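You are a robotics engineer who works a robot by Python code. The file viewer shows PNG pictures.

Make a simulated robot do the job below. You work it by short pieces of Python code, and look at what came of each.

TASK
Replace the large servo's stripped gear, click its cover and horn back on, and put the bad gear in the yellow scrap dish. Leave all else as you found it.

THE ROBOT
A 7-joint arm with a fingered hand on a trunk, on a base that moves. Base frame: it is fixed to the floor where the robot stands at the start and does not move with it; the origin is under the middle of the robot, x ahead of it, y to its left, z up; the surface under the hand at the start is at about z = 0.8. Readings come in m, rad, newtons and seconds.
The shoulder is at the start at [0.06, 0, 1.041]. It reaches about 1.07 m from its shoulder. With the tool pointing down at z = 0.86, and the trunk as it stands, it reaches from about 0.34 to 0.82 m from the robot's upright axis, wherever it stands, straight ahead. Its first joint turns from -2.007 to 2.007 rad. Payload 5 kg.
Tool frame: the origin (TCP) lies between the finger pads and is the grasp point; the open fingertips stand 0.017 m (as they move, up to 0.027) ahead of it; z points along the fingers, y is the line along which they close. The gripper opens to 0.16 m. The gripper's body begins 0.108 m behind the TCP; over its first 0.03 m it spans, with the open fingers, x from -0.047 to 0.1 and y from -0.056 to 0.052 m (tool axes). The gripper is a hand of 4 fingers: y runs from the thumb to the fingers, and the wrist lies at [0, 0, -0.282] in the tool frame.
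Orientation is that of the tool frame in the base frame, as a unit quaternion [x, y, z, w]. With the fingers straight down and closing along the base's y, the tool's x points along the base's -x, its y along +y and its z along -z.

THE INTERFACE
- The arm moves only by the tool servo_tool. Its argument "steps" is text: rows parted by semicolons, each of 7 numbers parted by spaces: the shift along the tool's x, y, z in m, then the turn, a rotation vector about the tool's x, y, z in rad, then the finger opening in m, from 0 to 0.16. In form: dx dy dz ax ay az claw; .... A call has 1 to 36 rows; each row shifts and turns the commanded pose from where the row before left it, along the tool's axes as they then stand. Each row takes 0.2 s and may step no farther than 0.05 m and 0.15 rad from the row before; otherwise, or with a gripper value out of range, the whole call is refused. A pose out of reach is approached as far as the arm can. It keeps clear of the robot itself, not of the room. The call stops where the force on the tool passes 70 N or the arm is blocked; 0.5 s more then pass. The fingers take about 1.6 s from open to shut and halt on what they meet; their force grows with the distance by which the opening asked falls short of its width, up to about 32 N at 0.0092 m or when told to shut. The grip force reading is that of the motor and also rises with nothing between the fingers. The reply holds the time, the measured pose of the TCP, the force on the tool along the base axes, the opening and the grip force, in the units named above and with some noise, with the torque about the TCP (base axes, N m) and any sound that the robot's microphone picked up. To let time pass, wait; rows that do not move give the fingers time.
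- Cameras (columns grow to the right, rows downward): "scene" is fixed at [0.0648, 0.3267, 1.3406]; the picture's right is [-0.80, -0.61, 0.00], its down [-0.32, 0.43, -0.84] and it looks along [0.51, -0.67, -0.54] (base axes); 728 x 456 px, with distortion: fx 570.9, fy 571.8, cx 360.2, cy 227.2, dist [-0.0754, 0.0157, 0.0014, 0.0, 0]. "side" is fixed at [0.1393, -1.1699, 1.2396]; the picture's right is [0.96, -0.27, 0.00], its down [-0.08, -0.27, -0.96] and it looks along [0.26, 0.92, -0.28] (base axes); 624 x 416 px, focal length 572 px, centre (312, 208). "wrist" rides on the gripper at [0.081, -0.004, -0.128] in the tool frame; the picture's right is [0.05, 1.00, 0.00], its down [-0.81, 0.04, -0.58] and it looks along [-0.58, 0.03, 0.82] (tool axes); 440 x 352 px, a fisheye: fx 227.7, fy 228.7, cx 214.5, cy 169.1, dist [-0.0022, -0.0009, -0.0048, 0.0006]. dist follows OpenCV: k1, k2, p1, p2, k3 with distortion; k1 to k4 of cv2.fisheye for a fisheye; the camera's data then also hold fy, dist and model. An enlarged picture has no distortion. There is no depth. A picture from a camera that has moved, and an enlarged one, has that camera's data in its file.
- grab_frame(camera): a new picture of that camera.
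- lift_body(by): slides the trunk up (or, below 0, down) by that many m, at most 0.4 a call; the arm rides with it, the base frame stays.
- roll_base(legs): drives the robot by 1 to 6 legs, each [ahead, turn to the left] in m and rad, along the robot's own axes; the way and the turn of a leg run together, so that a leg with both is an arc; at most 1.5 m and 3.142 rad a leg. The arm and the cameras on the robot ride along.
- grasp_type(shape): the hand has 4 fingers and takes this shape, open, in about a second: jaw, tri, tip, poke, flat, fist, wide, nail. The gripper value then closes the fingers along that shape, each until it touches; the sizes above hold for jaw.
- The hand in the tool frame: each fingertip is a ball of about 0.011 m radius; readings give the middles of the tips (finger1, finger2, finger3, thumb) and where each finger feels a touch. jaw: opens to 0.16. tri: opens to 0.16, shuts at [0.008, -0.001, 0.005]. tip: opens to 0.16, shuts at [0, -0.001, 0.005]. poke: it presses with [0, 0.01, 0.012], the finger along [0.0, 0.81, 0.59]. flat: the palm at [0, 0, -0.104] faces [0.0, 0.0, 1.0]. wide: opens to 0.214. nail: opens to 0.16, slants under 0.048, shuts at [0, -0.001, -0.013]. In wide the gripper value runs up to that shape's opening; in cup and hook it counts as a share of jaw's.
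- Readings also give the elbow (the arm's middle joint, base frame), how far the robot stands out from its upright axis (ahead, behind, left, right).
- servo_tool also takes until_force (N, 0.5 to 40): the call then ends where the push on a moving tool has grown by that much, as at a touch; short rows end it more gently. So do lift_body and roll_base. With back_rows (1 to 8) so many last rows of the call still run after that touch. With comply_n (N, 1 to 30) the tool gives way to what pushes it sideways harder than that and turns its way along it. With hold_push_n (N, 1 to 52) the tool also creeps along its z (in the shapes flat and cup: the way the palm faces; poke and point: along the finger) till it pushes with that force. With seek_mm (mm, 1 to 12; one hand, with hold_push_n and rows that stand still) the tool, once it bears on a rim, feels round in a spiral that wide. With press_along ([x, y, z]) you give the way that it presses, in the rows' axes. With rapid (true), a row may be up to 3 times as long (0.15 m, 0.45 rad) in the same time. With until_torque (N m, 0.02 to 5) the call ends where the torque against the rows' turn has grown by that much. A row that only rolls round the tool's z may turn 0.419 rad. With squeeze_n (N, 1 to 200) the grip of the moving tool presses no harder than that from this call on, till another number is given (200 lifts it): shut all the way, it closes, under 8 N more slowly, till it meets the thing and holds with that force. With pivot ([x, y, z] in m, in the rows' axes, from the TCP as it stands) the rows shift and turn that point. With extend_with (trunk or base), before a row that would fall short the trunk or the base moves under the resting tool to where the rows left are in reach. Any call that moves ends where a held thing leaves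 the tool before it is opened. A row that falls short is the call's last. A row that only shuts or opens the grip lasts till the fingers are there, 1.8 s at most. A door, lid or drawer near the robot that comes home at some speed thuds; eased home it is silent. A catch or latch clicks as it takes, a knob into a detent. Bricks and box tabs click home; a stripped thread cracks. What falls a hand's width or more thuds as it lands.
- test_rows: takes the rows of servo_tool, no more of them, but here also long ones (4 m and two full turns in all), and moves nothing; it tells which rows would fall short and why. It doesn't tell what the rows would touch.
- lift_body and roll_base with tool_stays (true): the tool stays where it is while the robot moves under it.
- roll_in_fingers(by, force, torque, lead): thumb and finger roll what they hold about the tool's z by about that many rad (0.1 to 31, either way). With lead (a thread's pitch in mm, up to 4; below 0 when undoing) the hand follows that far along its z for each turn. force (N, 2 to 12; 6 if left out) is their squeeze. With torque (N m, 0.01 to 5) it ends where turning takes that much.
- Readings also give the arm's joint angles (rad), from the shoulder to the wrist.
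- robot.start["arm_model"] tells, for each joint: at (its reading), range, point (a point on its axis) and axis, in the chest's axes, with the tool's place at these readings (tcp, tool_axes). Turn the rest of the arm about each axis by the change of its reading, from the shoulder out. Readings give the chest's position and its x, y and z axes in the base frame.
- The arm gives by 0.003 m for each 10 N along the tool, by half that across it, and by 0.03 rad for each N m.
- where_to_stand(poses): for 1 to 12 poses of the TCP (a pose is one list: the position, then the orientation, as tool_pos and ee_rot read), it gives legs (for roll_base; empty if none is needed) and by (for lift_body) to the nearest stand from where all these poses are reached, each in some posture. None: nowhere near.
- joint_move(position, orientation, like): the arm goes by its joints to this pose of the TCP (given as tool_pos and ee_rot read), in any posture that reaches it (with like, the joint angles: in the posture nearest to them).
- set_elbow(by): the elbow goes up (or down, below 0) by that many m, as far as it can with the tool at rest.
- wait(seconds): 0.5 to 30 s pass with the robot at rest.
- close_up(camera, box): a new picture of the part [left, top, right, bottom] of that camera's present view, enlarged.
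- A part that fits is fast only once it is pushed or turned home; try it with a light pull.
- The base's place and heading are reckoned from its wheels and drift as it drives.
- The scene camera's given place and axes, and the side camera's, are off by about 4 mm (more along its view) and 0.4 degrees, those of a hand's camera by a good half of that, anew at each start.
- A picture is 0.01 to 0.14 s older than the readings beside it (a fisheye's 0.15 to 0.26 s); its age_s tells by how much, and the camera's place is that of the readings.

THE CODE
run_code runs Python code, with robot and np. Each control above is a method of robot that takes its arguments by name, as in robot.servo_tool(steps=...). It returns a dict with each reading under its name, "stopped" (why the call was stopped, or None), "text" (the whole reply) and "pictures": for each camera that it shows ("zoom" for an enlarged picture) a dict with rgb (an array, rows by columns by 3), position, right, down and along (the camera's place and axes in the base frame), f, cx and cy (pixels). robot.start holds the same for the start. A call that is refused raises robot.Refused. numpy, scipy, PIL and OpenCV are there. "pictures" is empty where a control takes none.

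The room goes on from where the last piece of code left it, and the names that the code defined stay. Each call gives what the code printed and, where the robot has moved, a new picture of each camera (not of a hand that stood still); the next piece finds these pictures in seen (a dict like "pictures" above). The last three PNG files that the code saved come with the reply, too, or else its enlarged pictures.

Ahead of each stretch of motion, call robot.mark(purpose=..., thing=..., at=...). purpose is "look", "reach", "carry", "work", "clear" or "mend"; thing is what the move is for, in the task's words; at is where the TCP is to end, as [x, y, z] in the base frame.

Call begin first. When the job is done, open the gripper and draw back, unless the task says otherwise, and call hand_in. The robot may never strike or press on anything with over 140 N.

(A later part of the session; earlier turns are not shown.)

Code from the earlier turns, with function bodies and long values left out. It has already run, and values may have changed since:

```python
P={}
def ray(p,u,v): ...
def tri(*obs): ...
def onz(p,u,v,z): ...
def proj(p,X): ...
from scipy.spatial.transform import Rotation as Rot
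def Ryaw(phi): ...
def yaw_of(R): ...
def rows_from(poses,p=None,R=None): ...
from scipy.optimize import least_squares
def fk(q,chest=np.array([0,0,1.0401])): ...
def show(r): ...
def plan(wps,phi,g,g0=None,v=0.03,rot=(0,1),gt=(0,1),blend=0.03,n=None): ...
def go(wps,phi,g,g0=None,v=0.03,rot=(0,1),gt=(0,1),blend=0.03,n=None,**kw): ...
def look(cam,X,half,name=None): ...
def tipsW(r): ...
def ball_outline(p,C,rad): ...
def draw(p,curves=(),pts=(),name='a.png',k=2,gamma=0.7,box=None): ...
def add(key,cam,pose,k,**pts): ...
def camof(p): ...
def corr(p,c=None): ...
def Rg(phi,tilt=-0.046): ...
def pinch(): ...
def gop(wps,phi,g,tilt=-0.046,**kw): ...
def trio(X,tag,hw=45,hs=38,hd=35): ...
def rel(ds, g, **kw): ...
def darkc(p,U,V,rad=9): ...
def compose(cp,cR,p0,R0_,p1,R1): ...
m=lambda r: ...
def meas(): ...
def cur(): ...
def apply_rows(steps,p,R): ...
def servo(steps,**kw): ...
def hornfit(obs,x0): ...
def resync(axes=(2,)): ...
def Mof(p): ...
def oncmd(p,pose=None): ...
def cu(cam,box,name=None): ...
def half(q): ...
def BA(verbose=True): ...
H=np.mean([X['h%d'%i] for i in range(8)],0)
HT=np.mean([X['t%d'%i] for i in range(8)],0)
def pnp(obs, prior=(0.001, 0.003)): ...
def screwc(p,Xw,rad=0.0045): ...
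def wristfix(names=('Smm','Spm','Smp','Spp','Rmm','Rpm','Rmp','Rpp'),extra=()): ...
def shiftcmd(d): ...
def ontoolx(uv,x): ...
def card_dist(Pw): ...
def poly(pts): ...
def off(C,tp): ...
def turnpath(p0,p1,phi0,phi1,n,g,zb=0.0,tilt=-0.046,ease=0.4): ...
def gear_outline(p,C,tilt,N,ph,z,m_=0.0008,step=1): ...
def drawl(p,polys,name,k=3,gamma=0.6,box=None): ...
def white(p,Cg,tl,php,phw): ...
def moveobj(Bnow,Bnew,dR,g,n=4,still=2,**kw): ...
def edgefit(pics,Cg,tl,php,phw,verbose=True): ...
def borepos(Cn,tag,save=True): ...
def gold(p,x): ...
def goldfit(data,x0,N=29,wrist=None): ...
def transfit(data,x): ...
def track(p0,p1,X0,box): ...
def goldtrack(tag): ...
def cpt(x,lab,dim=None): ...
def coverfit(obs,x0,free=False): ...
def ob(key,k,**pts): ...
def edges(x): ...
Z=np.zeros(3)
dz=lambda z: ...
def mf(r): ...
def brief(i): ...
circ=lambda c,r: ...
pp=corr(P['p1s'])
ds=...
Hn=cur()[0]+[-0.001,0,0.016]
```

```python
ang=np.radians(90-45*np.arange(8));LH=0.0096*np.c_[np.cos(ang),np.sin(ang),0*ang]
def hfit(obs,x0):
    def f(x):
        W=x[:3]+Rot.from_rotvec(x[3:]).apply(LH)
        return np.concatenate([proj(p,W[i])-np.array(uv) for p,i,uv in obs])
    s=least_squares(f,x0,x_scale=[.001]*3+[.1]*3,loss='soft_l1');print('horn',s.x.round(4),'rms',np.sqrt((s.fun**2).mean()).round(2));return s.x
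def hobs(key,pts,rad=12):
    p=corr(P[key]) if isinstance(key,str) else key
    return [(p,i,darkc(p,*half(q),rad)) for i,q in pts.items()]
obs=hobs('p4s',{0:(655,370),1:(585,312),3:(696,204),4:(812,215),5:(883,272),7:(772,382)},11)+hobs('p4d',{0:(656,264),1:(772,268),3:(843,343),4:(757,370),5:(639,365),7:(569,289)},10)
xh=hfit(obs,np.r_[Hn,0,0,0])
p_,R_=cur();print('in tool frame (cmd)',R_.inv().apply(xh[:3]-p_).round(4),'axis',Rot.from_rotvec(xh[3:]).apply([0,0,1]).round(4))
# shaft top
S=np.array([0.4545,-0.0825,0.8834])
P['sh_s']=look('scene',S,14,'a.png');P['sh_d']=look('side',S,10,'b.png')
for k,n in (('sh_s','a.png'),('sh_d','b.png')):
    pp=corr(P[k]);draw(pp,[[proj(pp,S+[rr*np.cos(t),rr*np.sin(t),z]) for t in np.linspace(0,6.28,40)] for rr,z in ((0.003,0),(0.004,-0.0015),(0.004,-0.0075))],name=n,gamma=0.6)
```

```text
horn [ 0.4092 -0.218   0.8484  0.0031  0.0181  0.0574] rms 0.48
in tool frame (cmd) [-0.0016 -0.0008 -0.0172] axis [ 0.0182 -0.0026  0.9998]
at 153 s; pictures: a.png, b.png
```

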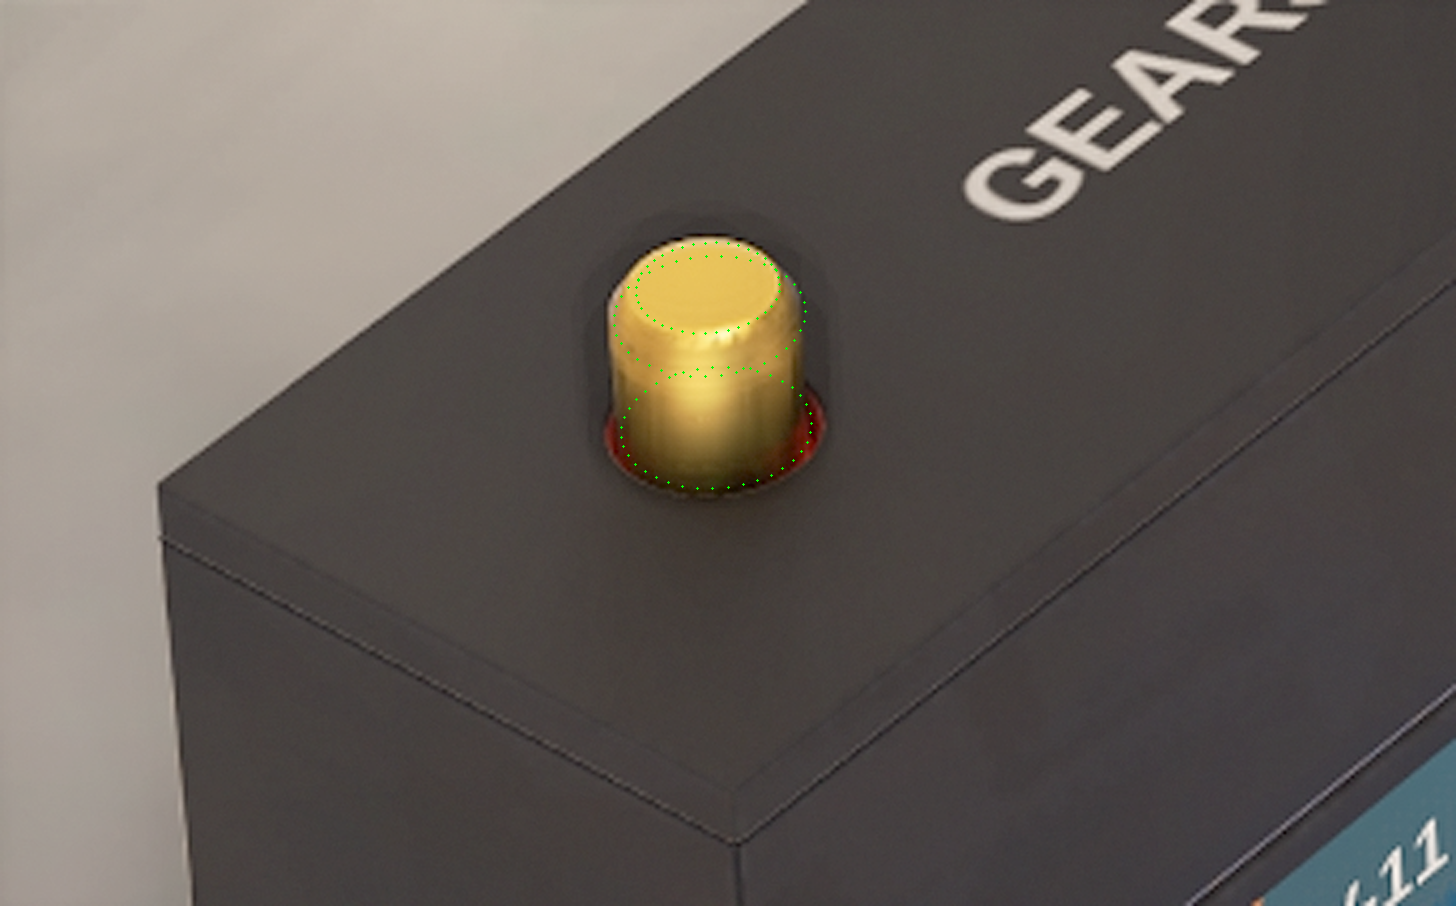

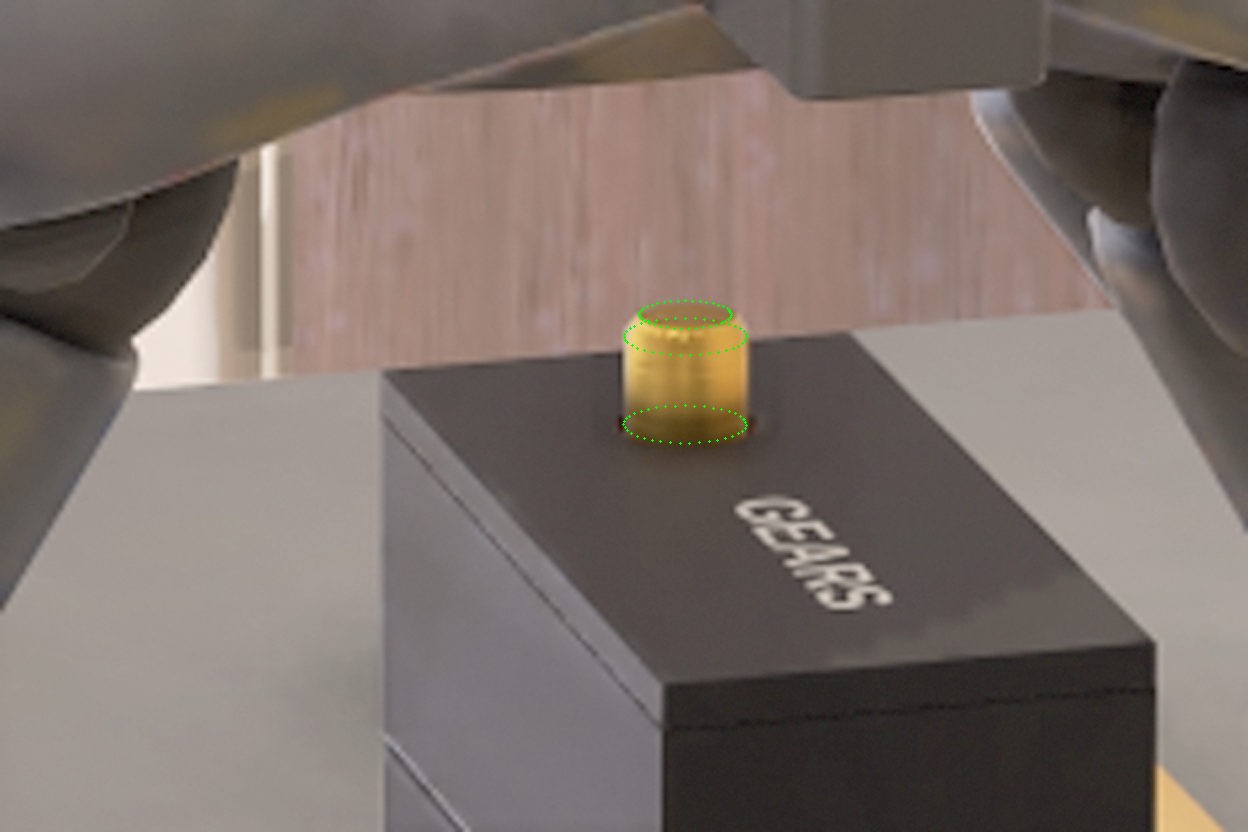

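```python
S=np.array([0.4546,-0.0823,0.8835])
loc=R_.inv().apply(xh[:3]-p_)
Q=Rot.from_rotvec([-0.003,-0.018,0])*R_
T=S+[0,-0.0002,0.0132+0.0055]-Q.apply(loc);print(T)
robot.mark(purpose='carry',thing='servo horn',at=list(T.round(4)))
pl=plan([[0.413,-0.205,0.895],[0.450,-0.100,0.903],T+[0,0,0.008],T],Q,0.0,0.0,0.018,blend=0.035)
for a,b,c in pl:print(a.round(4))
r=servo(rows_from(pl+[pl[-1]]*2),squeeze_n=10)
def hornlook(tag,x0):
    P[tag+'s']=look('scene',x0[:3]-[0,0,0.008],20,'a.png');P[tag+'d']=look('side',x0[:3]-[0,0,0.008],14,'b.png')
    x=np.array(x0)
    for rad in (20,11):
        obs=[]
        for k,idx in ((tag+'s',(0,1,3,4,5,7)),(tag+'d',(0,1,3,4,5,7))):
            p=corr(P[k]);W=x[:3]+Rot.from_rotvec(x[3:]).apply(LH)
            g=p['rgb'].astype(float)
            red=(g[...,0]>1.6*g[...,1])&(g[...,0]>50)
            filled=ndi.binary_fill_holes(red);lab,n=ndi.label(filled&~red)
            cs=[ndi.center_of_mass(lab==j)[::-1] for j in range(1,n+1) if 25<(lab==j).sum()<500]
            if not cs:continue
            cs=np.array(cs);pr=np.array([proj(p,w) for w in W])
            # best common shift
            best=min(((np.minimum(np.linalg.norm(pr[None]+(c-q)-cs[:,None],axis=2).min(1),8).sum(),tuple(c-q)) for c in cs for q in pr if np.linalg.norm(c-q)<60))
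            sh=np.array(best[1])
            for c in cs:
                d=np.linalg.norm(pr+sh-c,axis=1);i=int(d.argmin())
                if d[i]<8:obs.append((p,i,tuple(c)))
        x=hfit(obs,x)
    ax=Rot.from_rotvec(x[3:]).apply([0,0,1]);hub=x[:3]-0.0132*ax
    print(len(obs),'axis',ax.round(4),'hub-shaft mm',((hub-S)*1000).round(2),'top-H mm',((x[:3]-H)*1000).round(2))
    for k,n in ((tag+'s','a.png'),(tag+'d','b.png')):
        p=corr(P[k]);W=x[:3]+Rot.from_rotvec(x[3:]).apply(LH)
        draw(p,[[proj(p,H+0.013*np.array([np.cos(t),np.sin(t),0])) for t in np.linspace(0,6.28,50)]],[proj(p,w) for w in W],name=n,gamma=0.6)
    return x
from scipy import ndimage as ndi
xh=hornlook('p5',np.r_[cur()[0]+cur()[1].apply(loc),0,0,0.057])
```

```text
[ 0.45573907 -0.08099212  0.8850589 ]
[ 0.4104 -0.215   0.8388]
[ 0.4108 -0.2133  0.8487]
[ 0.4114 -0.2112  0.8604]
[ 0.4123 -0.2078  0.8734]
[ 0.4148 -0.2002  0.8856]
[ 0.4191 -0.1879  0.894 ]
[ 0.4242 -0.1731  0.8974]
[ 0.4296 -0.1578  0.8986]
[ 0.435  -0.1427  0.8998]
[ 0.4401 -0.128   0.9008]
[ 0.445  -0.1141  0.9013]
[ 0.4493 -0.1014  0.9007]
[ 0.4529 -0.0904  0.898 ]
[ 0.4553 -0.0825  0.8924]
[ 0.4557 -0.081   0.8851]
t 156.2 stop None pos [0.4564, -0.081, 0.8892] yaw 90.33 z-axis [ 0.017   0.0028 -0.9999] F [0.4, 0.4, 0.9] M [-0.01, 0.03, -0.04] gap 0.0204 gf 10.1
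  tips [[0.0303, 0.0952, 0.0038], [0.0001, 0.0196, -0.0118], [-0.0295, 0.0949, 0.0042], [-0.0001, -0.0239, -0.0136]]
  > mean force: [0.42, 0.0, 0.08]
  > touch: [-, [-0.0006, 0.0125, -0.0121], -, [-0.0009, -0.0138, -0.0142]]
  > joints allow a turn about the tool's z of: [3.491, -2.618]
  meas-cmd mm [0.7 0.  4.1] mrad [ 6.  1. -6.]
horn [ 0.4575 -0.0839  0.9021  0.0015  0.0033  0.0614] rms 0.09
horn [ 0.4575 -0.0839  0.9021  0.0015  0.0033  0.0614] rms 0.09
6 axis [ 0.0034 -0.0014  1.    ] hub-shaft mm [ 2.84 -1.62  5.4 ] top-H mm [ 2.97 -1.56 10.31]
at 156 s; pictures: scene, wrist, side, a.png, b.png
```

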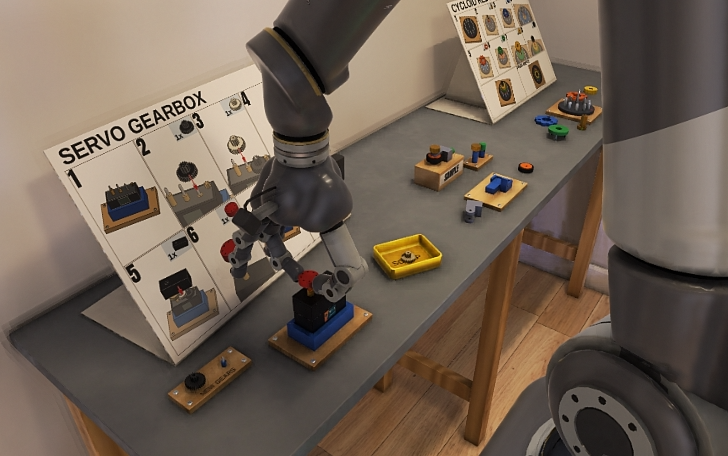

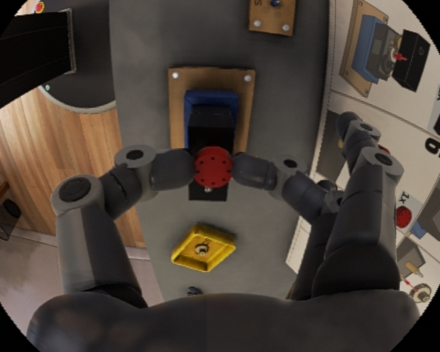

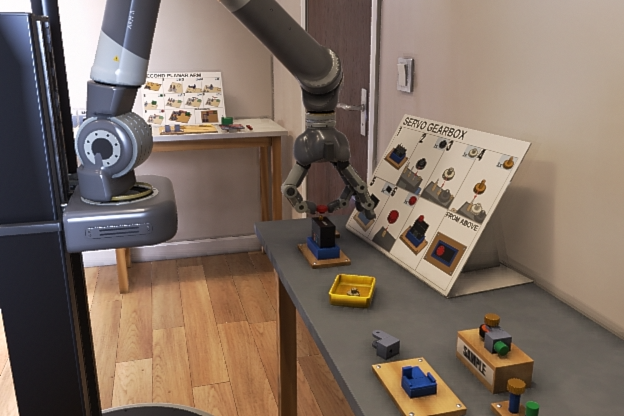

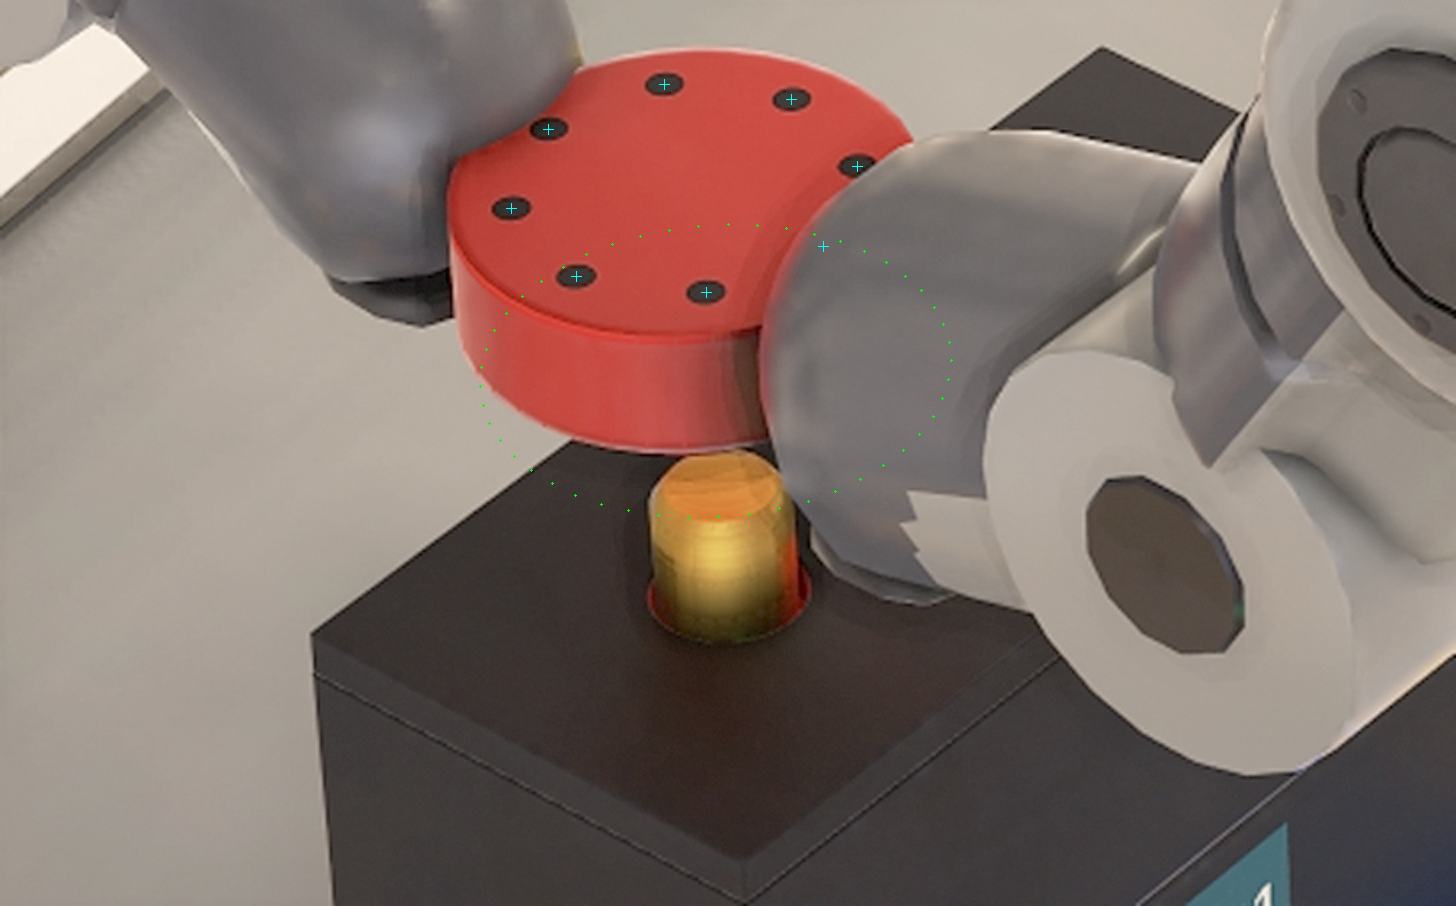

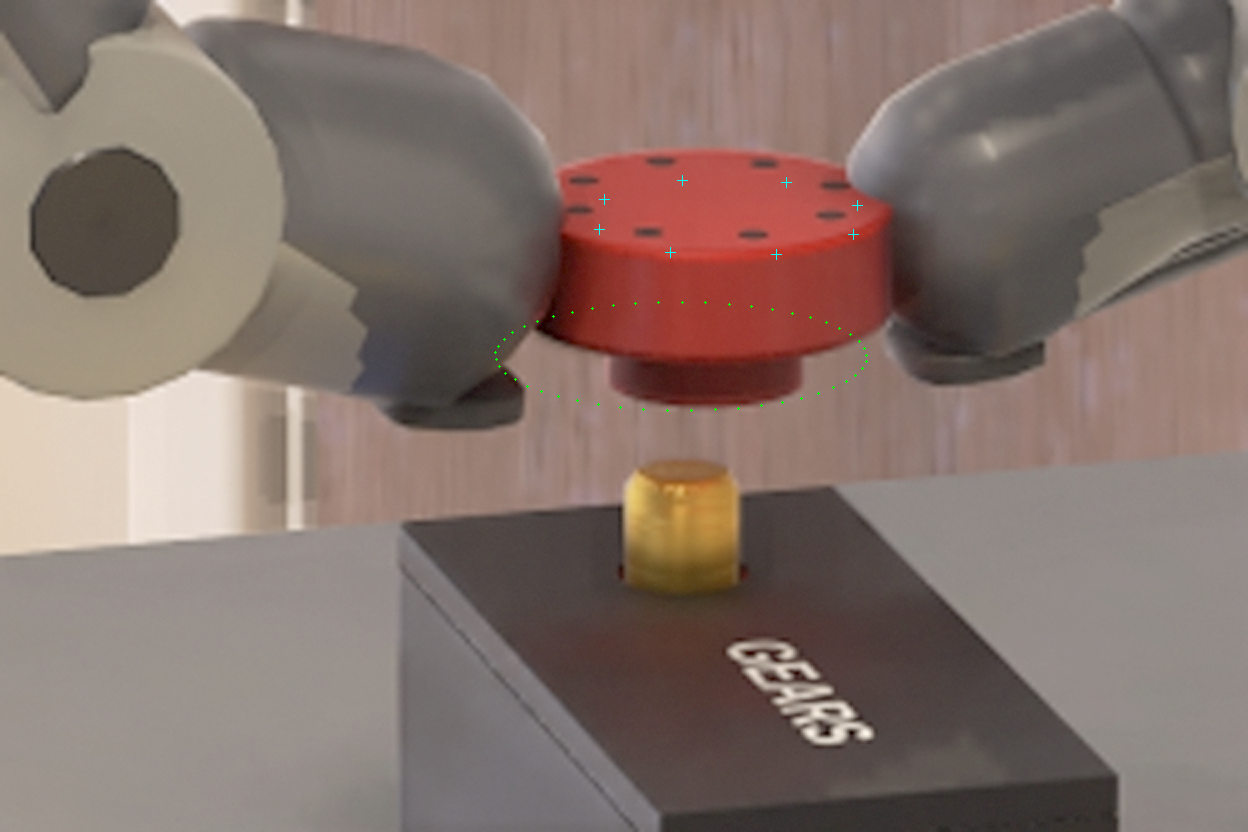

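```python
def holes(p):
    g=p['rgb'].astype(float);red=(g[...,0]>2*g[...,1])&(g[...,0]>50)
    top=np.percentile(g[...,0][red],70);m=red&(g[...,0]>0.72*top)
    filled=ndi.binary_fill_holes(m);lab,n=ndi.label(filled&~m)
    return np.array([ndi.center_of_mass(lab==j)[::-1] for j in range(1,n+1) if 20<(lab==j).sum()<500])
def hornlook(tag,x0,new=True):
    if new:P[tag+'s']=look('scene',x0[:3]-[0,0,0.008],20,'a.png');P[tag+'d']=look('side',x0[:3]-[0,0,0.008],14,'b.png')
    x=np.array(x0);obs=[]
    for k in (tag+'s',tag+'d'):
        p=corr(P[k]);W=x[:3]+Rot.from_rotvec(x[3:]).apply(LH);cs=holes(p);print(k,len(cs))
        if not len(cs):continue
        pr=np.array([proj(p,w) for w in W])
        best=min(((np.minimum(np.linalg.norm(pr[None]+(c-q)-cs[:,None],axis=2).min(1),8).sum(),tuple(c-q)) for c in cs for q in pr if np.linalg.norm(c-q)<60))
        sh=np.array(best[1])
        for c in cs:
            d=np.linalg.norm(pr+sh-c,axis=1);i=int(d.argmin())
            if d[i]<8:obs.append((p,i,tuple(c)))
    x=hfit(obs,x)
    ax=Rot.from_rotvec(x[3:]).apply([0,0,1]);hub=x[:3]-0.0132*ax
    print(len(obs),'axis',ax.round(4),'hub-shaft mm',((hub-S)*1000).round(2),'top-H mm',((x[:3]-H)*1000).round(2))
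    for k,n in ((tag+'s','a.png'),(tag+'d','b.png')):
        p=corr(P[k]);W=x[:3]+Rot.from_rotvec(x[3:]).apply(LH)
        draw(p,[[proj(p,H+0.013*np.array([np.cos(t),np.sin(t),0])) for t in np.linspace(0,6.28,50)]],[proj(p,w) for w in W],name=n,gamma=0.6)
    return x
xh=hornlook('p5',xh,new=False)
```

```text
p5s 5
p5d 6
horn [ 0.4563 -0.0827  0.9033  0.0015  0.0013  0.0609] rms 0.41
11 axis [ 0.0013 -0.0014  1.    ] hub-shaft mm [ 1.66 -0.42  6.63] top-H mm [ 1.76 -0.36 11.54]
at 156 s; pictures: a.png, b.png
```

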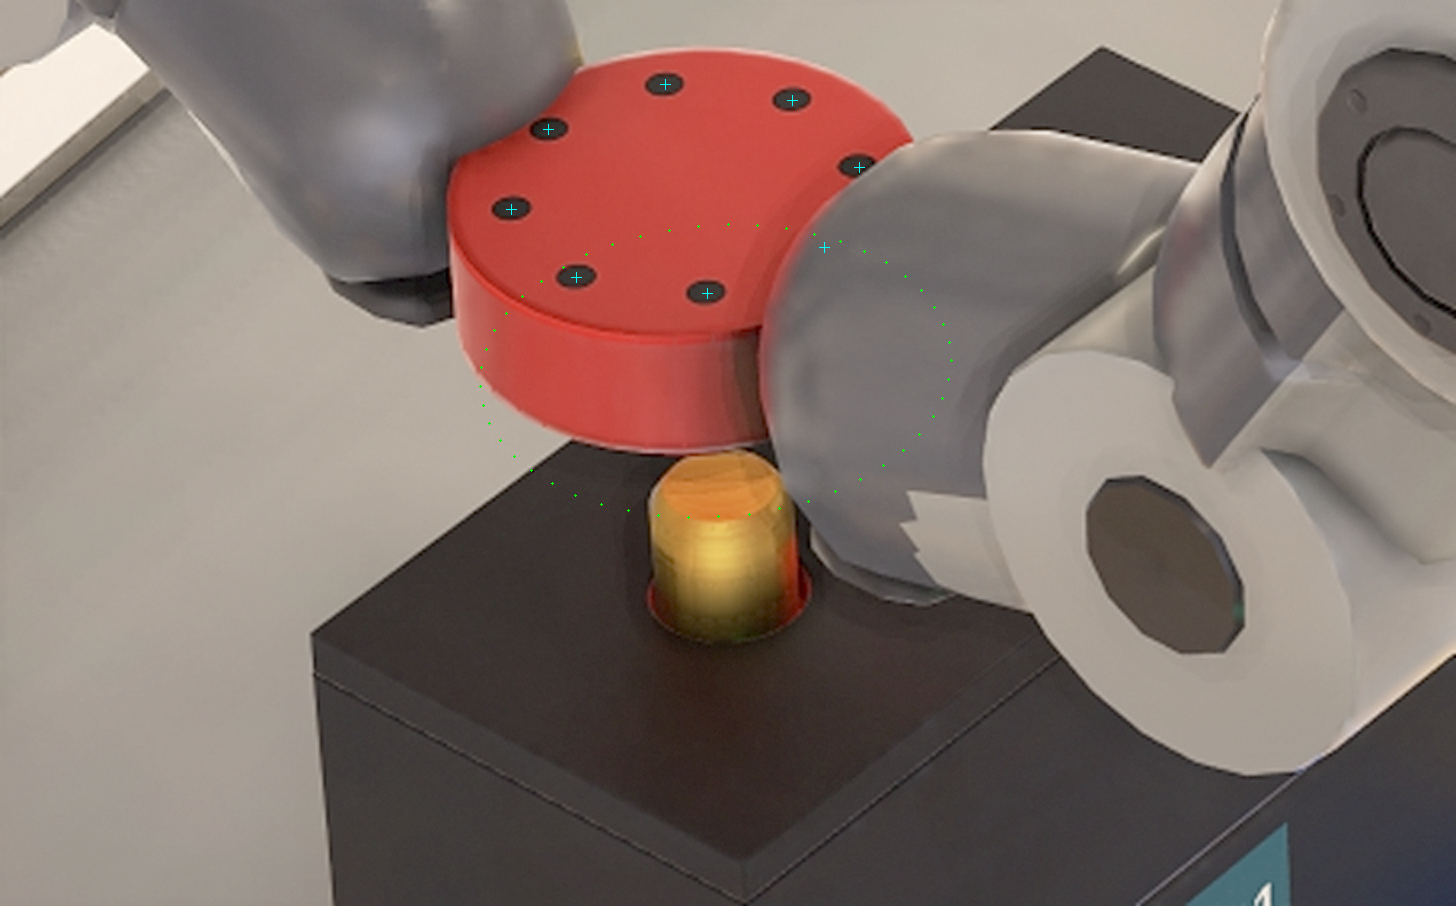

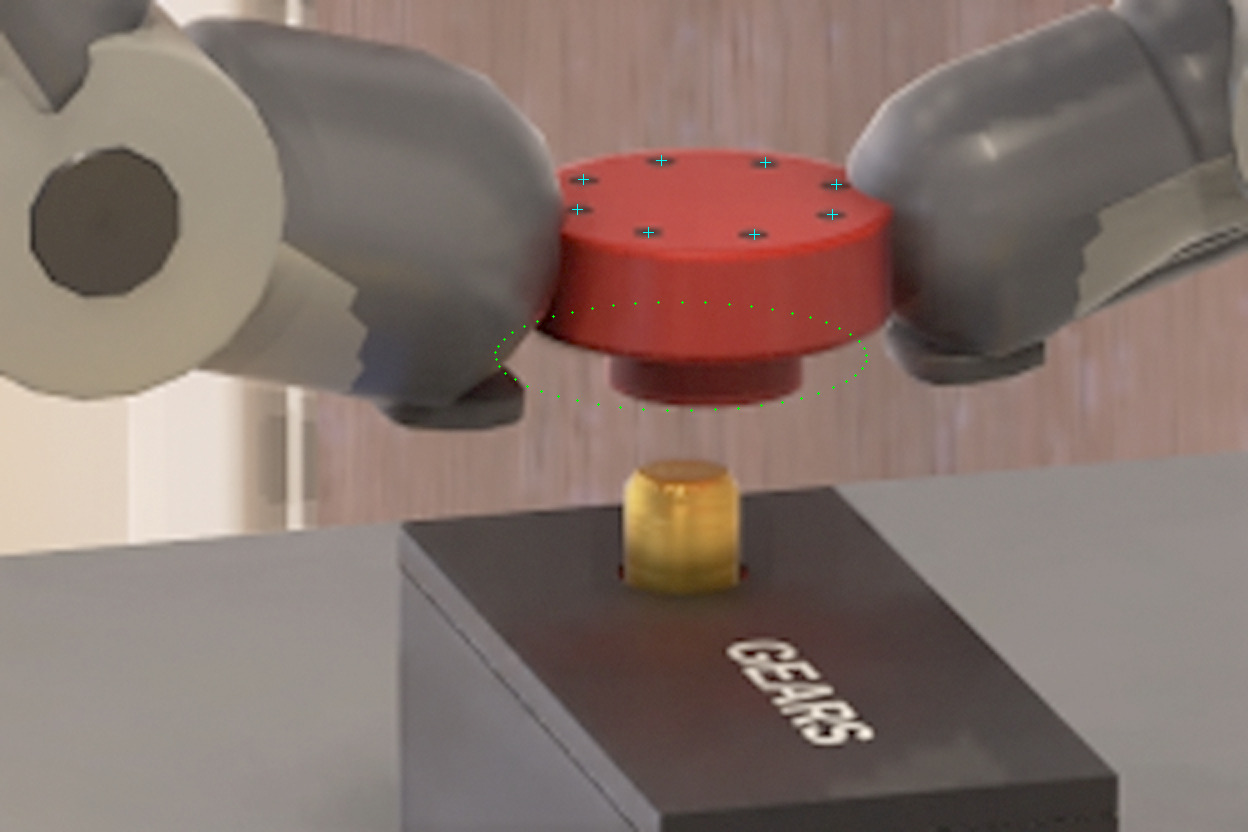

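```python
robot.mark(purpose='carry',thing='servo horn',at=[0.4545,-0.0806,0.877])
r=rel([np.array([-0.0006,0.0002,-0.0015]),np.array([-0.0006,0.0001,-0.002]),np.array([-0.0002,0,-0.0015]),Z,Z],0.0,squeeze_n=12)
xh=hornlook('p6',xh+[-0.0015,0.0003,-0.005,0,0,0])
```

```text
t 157.3 stop None pos [0.4564, -0.0817, 0.8826] yaw 90.33 z-axis [ 0.017   0.0028 -0.9999] F [0.1, 0.0, -0.3] M [-0.02, -0.01, 0.0] gap 0.0203 gf 12.1
  tips [[0.0303, 0.0952, 0.0038], [0.0001, 0.0196, -0.0118], [-0.0295, 0.0949, 0.0042], [-0.0001, -0.0239, -0.0136]]
  > mean force: [0.04, -0.27, -0.22]
  > touch: [-, [0.0004, 0.0122, -0.0122], -, [-0.0005, -0.0147, -0.0145]]
  > joints allow a turn about the tool's z of: [3.491, -2.618]
  meas-cmd mm [ 2.1 -1.   2.5] mrad [ 6.  1. -6.]
  pinch [ 0.4539 -0.0807  0.8747]
p6s 5
p6d 6
horn [ 0.455  -0.0817  0.8976  0.0019 -0.0017  0.0618] rms 0.41
11 axis [-0.0016 -0.0019  1.    ] hub-shaft mm [0.46 0.62 0.87] top-H mm [0.52 0.67 5.78]
at 157 s; pictures: scene, wrist, side, a.png, b.png
```

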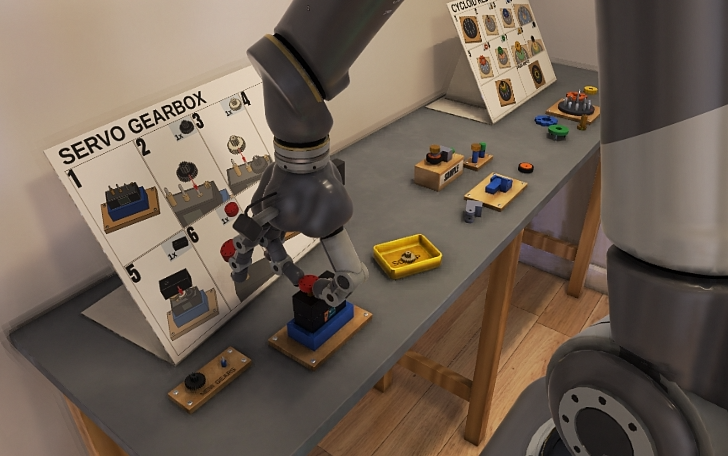

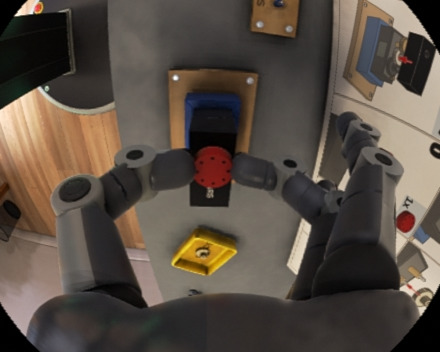

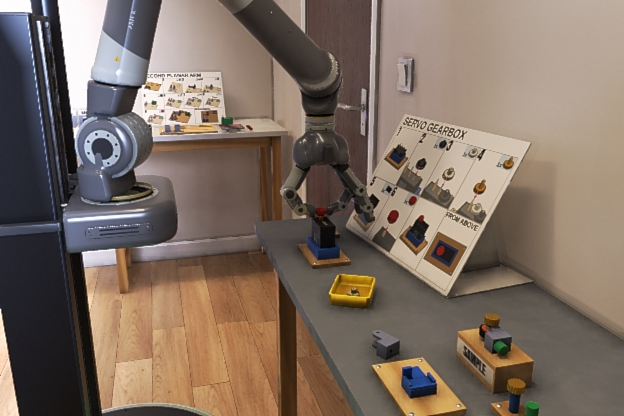

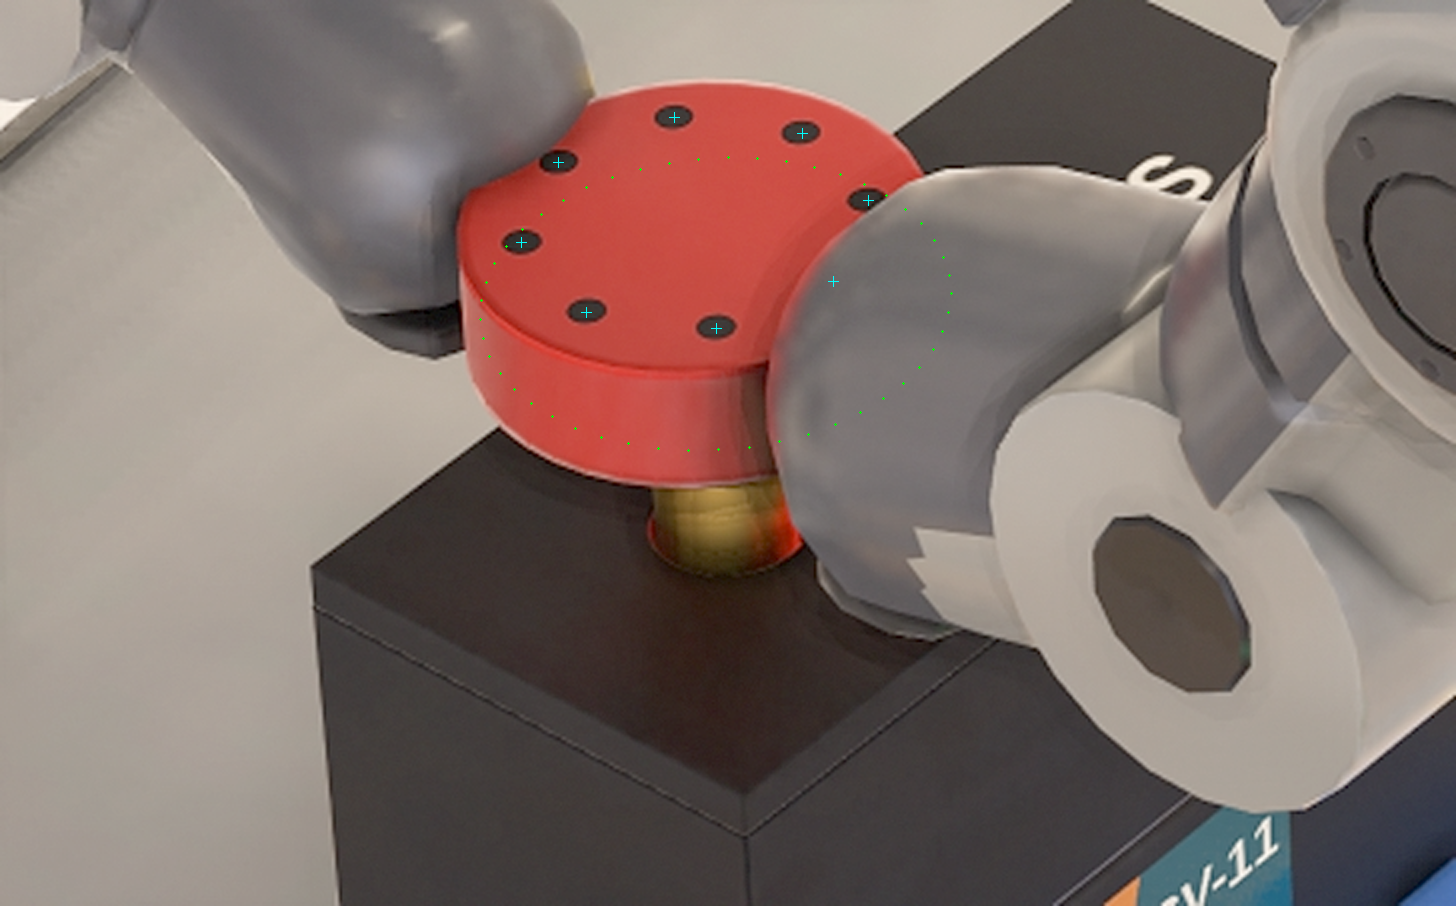

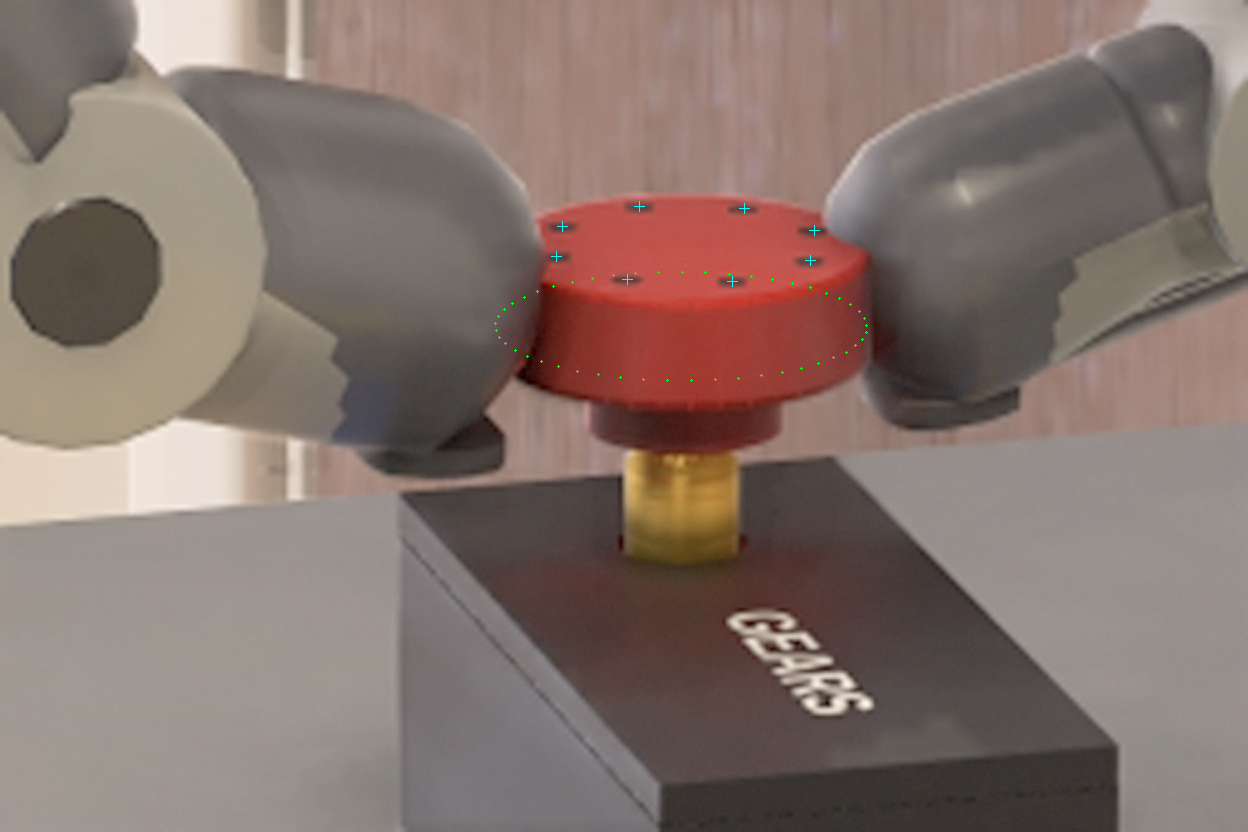

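```python
robot.mark(purpose='work',thing='servo horn',at=[0.4545,-0.081,0.875])
r=rel([np.array([-0.0004,-0.0004,-0.0003]),dz(-0.001),dz(-0.001),dz(-0.0015),dz(-0.0015),dz(-0.001),dz(-0.001),dz(-0.001),dz(-0.0007),Z,Z,Z],0.0,squeeze_n=14,until_force=10)
xh=hornlook('p7',np.r_[H+[0,0,0.001],xh[3:]])
```

```text
t 159.9 stop None pos [0.4569, -0.0813, 0.8749] yaw 90.41 z-axis [ 0.0184  0.0013 -0.9998] F [-0.9, -1.0, 3.5] M [0.0, 0.0, 0.01] gap 0.0211 gf 13.4
  tips [[0.0303, 0.0952, 0.0038], [-0.0004, 0.0194, -0.0126], [-0.0295, 0.0949, 0.0042], [-0.0004, -0.0233, -0.0144]]
  > mean force: [-0.97, -0.93, 4.44]
  > touch: [-, [-0.0001, 0.012, -0.0128], -, [-0.0013, -0.0143, -0.015]]
  > joints allow a turn about the tool's z of: [3.491, -3.142]
  > heard: snap
  meas-cmd mm [ 3.  -0.2  3.8] mrad [ 4. -0. -7.]
  pinch [ 0.4535 -0.0811  0.8657]
p7s 6
p7d 5
horn [ 0.4547 -0.0818  0.8915 -0.0208 -0.0058  0.0669] rms 0.39
11 axis [-0.0065  0.0206  0.9998] hub-shaft mm [ 0.19  0.2  -5.2 ] top-H mm [ 0.19  0.55 -0.3 ]
at 160 s; pictures: scene, wrist, side, a.png, b.png
```

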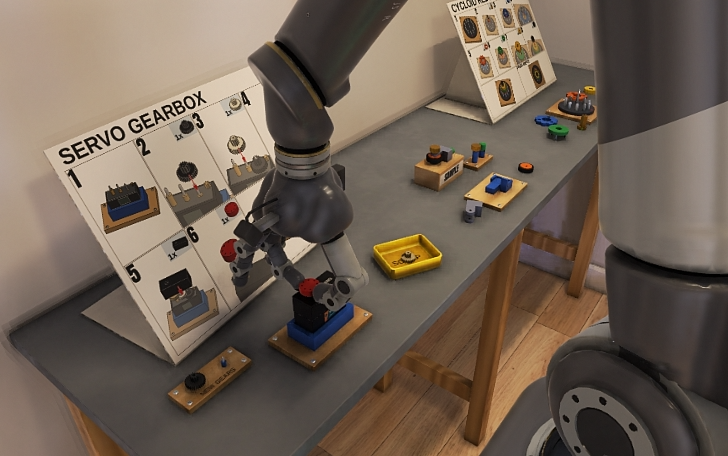

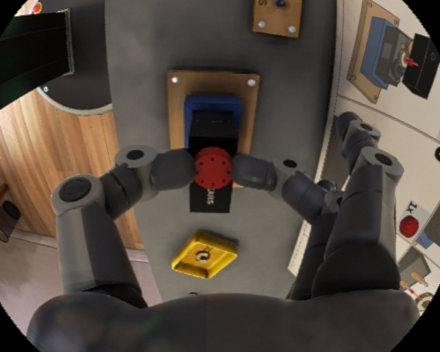

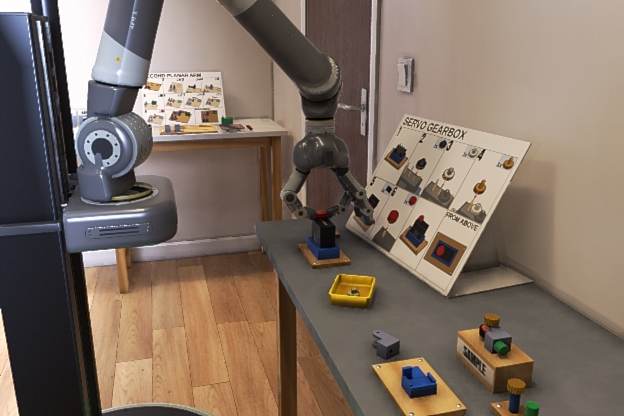

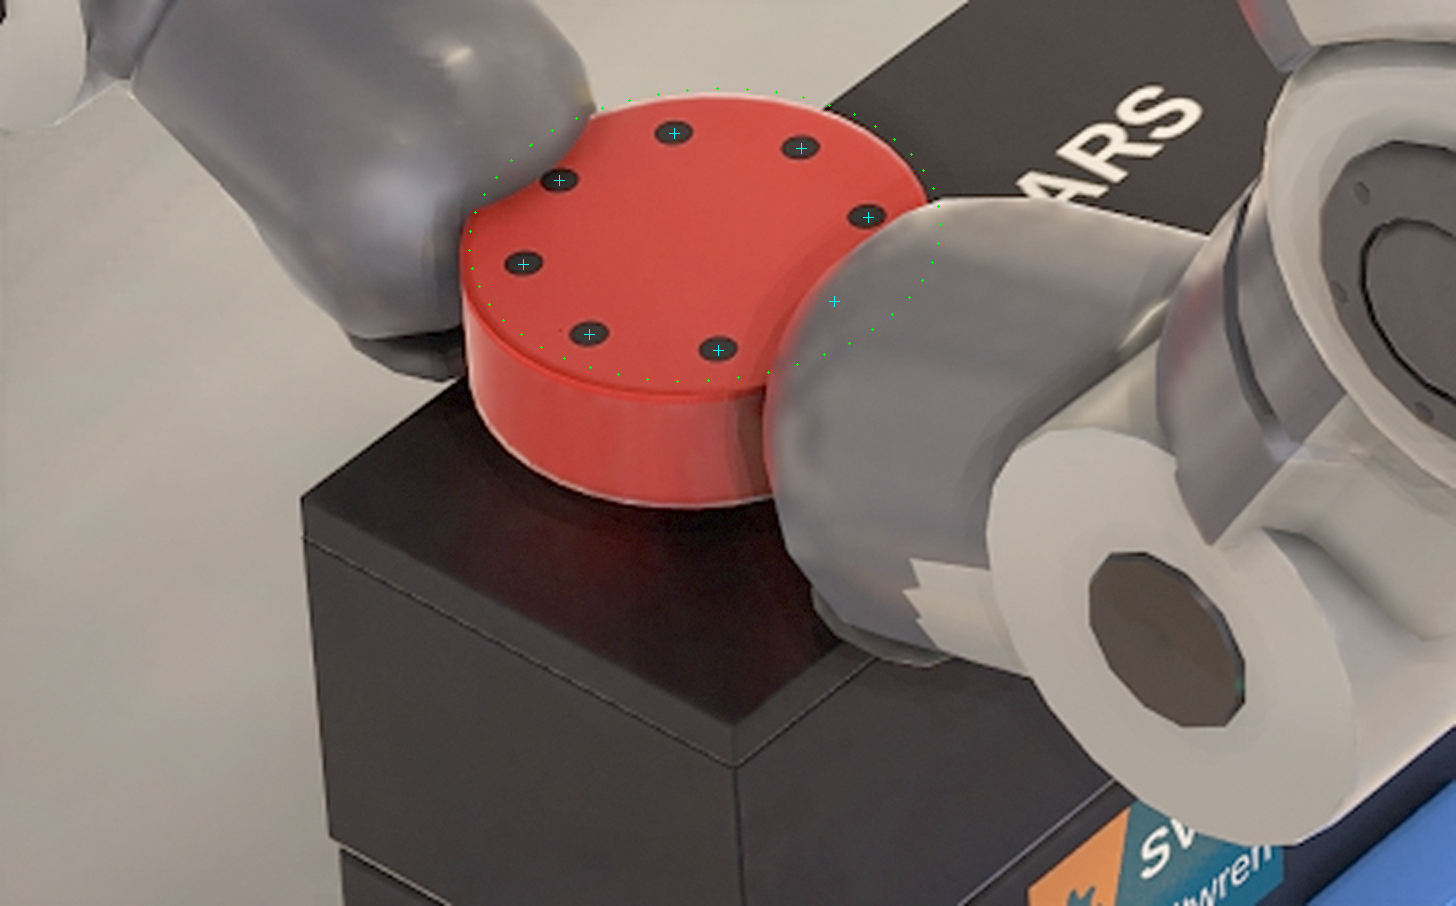

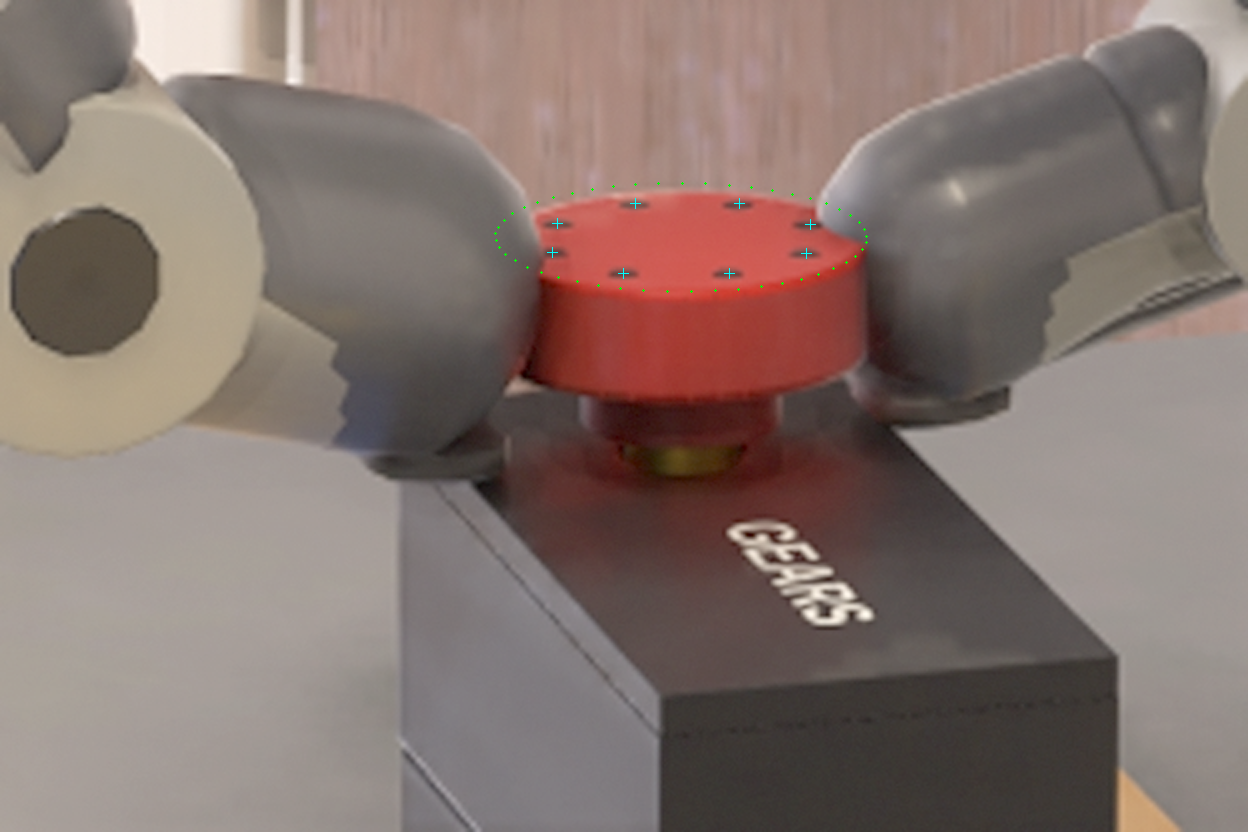

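```python
robot.mark(purpose='work',thing='servo horn',at=[0.4545,-0.081,0.877])
r=rel([dz(0.0012),dz(0.0012),Z,Z,Z],0.0,squeeze_n=14)
for k in range(4):
    f=mf(r)[2]
    if f<-1.0 or 'pop' in r['text']:break
    r=rel([dz(min(0.0008,max(0.0004,(f+1.4)/2500))),Z,Z,Z],0.0,squeeze_n=14)
xh=hornlook('p8',xh)
```

```text
t 161.0 stop None pos [0.4568, -0.0813, 0.8753] yaw 90.49 z-axis [ 0.0156  0.0013 -0.9999] F [-0.8, -0.3, 0.7] M [0.01, 0.0, 0.0] gap 0.0208 gf 13.7
  tips [[0.0303, 0.0952, 0.0038], [0.0002, 0.0198, -0.0116], [-0.0295, 0.0949, 0.0042], [-0.0001, -0.0235, -0.0134]]
  > mean force: [-0.26, -0.7, 1.2]
  > touch: [-, [-0.0003, 0.012, -0.0137], -, [-0.0013, -0.0143, -0.0142]]
  > joints allow a turn about the tool's z of: [3.491, -3.142]
  meas-cmd mm [ 2.9 -0.2  1.8] mrad [ 4.  2. -8.]
  pinch [ 0.4535 -0.0811  0.8681]
t 161.9 stop None pos [0.4546, -0.082, 0.8764] yaw 90.49 z-axis [ 0.017   0.0028 -0.9999] F [-0.2, 0.4, 1.0] M [0.01, -0.05, -0.01] gap 0.0207 gf 13.3
  tips [[0.0303, 0.0952, 0.0038], [0.0002, 0.0198, -0.0116], [-0.0295, 0.0949, 0.0042], [-0.0001, -0.0235, -0.0134]]
  > mean force: [0.04, -0.21, 0.45]
  > touch: [-, [-0.0004, 0.0118, -0.0115], -, [-0.0009, -0.0141, -0.0144]]
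  > joints allow a turn about the tool's z of: [3.491, -3.142]
  meas-cmd mm [ 0.7 -0.9  2.1] mrad [ 6.  1. -8.]
  pinch [ 0.4535 -0.0811  0.8689]
t 162.8 stop None pos [0.4546, -0.0824, 0.8771] yaw 90.49 z-axis [ 0.017   0.0028 -0.9999] F [-0.6, 0.4, -0.1] M [0.03, 0.0, -0.04] gap 0.0205 gf 13.8
  tips [[0.0303, 0.0952, 0.0038], [0.0002, 0.0198, -0.0116], [-0.0295, 0.0949, 0.0042], [-0.0001, -0.0235, -0.0134]]
  > mean force: [0.42, 0.27, -0.13]
  > touch: [-, [0.0003, 0.012, -0.012], -, [-0.0004, -0.0134, -0.0139]]
  > joints allow a turn about the tool's z of: [3.491, -3.142]
  meas-cmd mm [ 0.7 -1.3  2.1] mrad [ 6.  1. -8.]
  pinch [ 0.4535 -0.0811  0.8697]
t 163.7 stop None pos [0.4546, -0.0824, 0.8771] yaw 90.49 z-axis [ 0.017   0.0028 -0.9999] F [0.0, -0.2, -0.3] M [-0.01, -0.01, 0.02] gap 0.0205 gf 13.7
  tips [[0.0303, 0.0952, 0.0038], [0.0002, 0.0198, -0.0116], [-0.0295, 0.0949, 0.0042], [-0.0001, -0.0235, -0.0134]]
  > mean force: [-0.12, -0.26, -0.24]
  > touch: [-, [0.0, 0.0127, -0.0122], -, [-0.0009, -0.0139, -0.0141]]
  > joints allow a turn about the tool's z of: [3.491, -3.142]
  meas-cmd mm [ 0.7 -1.3  1.6] mrad [ 6.  1. -8.]
  pinch [ 0.4535 -0.0811  0.8702]
t 164.6 stop None pos [0.4545, -0.0824, 0.8799] yaw 90.49 z-axis [ 0.017   0.0028 -0.9999] F [0.5, -0.4, -0.3] M [-0.04, -0.02, -0.01] gap 0.0199 gf 13.1
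  tips [[0.0303, 0.0952, 0.0038], [0.0002, 0.0198, -0.0116], [-0.0295, 0.0949, 0.0042], [-0.0003, -0.0231, -0.0152]]
  > mean force: [0.6, 0.21, -0.01]
  > touch: [-, [0.0, 0.0121, -0.0116], -, [-0.0013, -0.0139, -0.014]]
  > joints allow a turn about the tool's z of: [3.491, -3.142]
  meas-cmd mm [ 0.6 -1.3  3.9] mrad [ 6.  1. -8.]
  pinch [ 0.4535 -0.0811  0.8707]
p8s 5
p8d 6
horn [ 0.4545 -0.0823  0.8927 -0.0065  0.0083  0.0702] rms 0.41
11 axis [0.0081 0.0068 0.9999] hub-shaft mm [-0.25 -0.14 -3.96] top-H mm [-0.06  0.03  0.95]
at 165 s; pictures: scene, wrist, side, a.png, b.png
```

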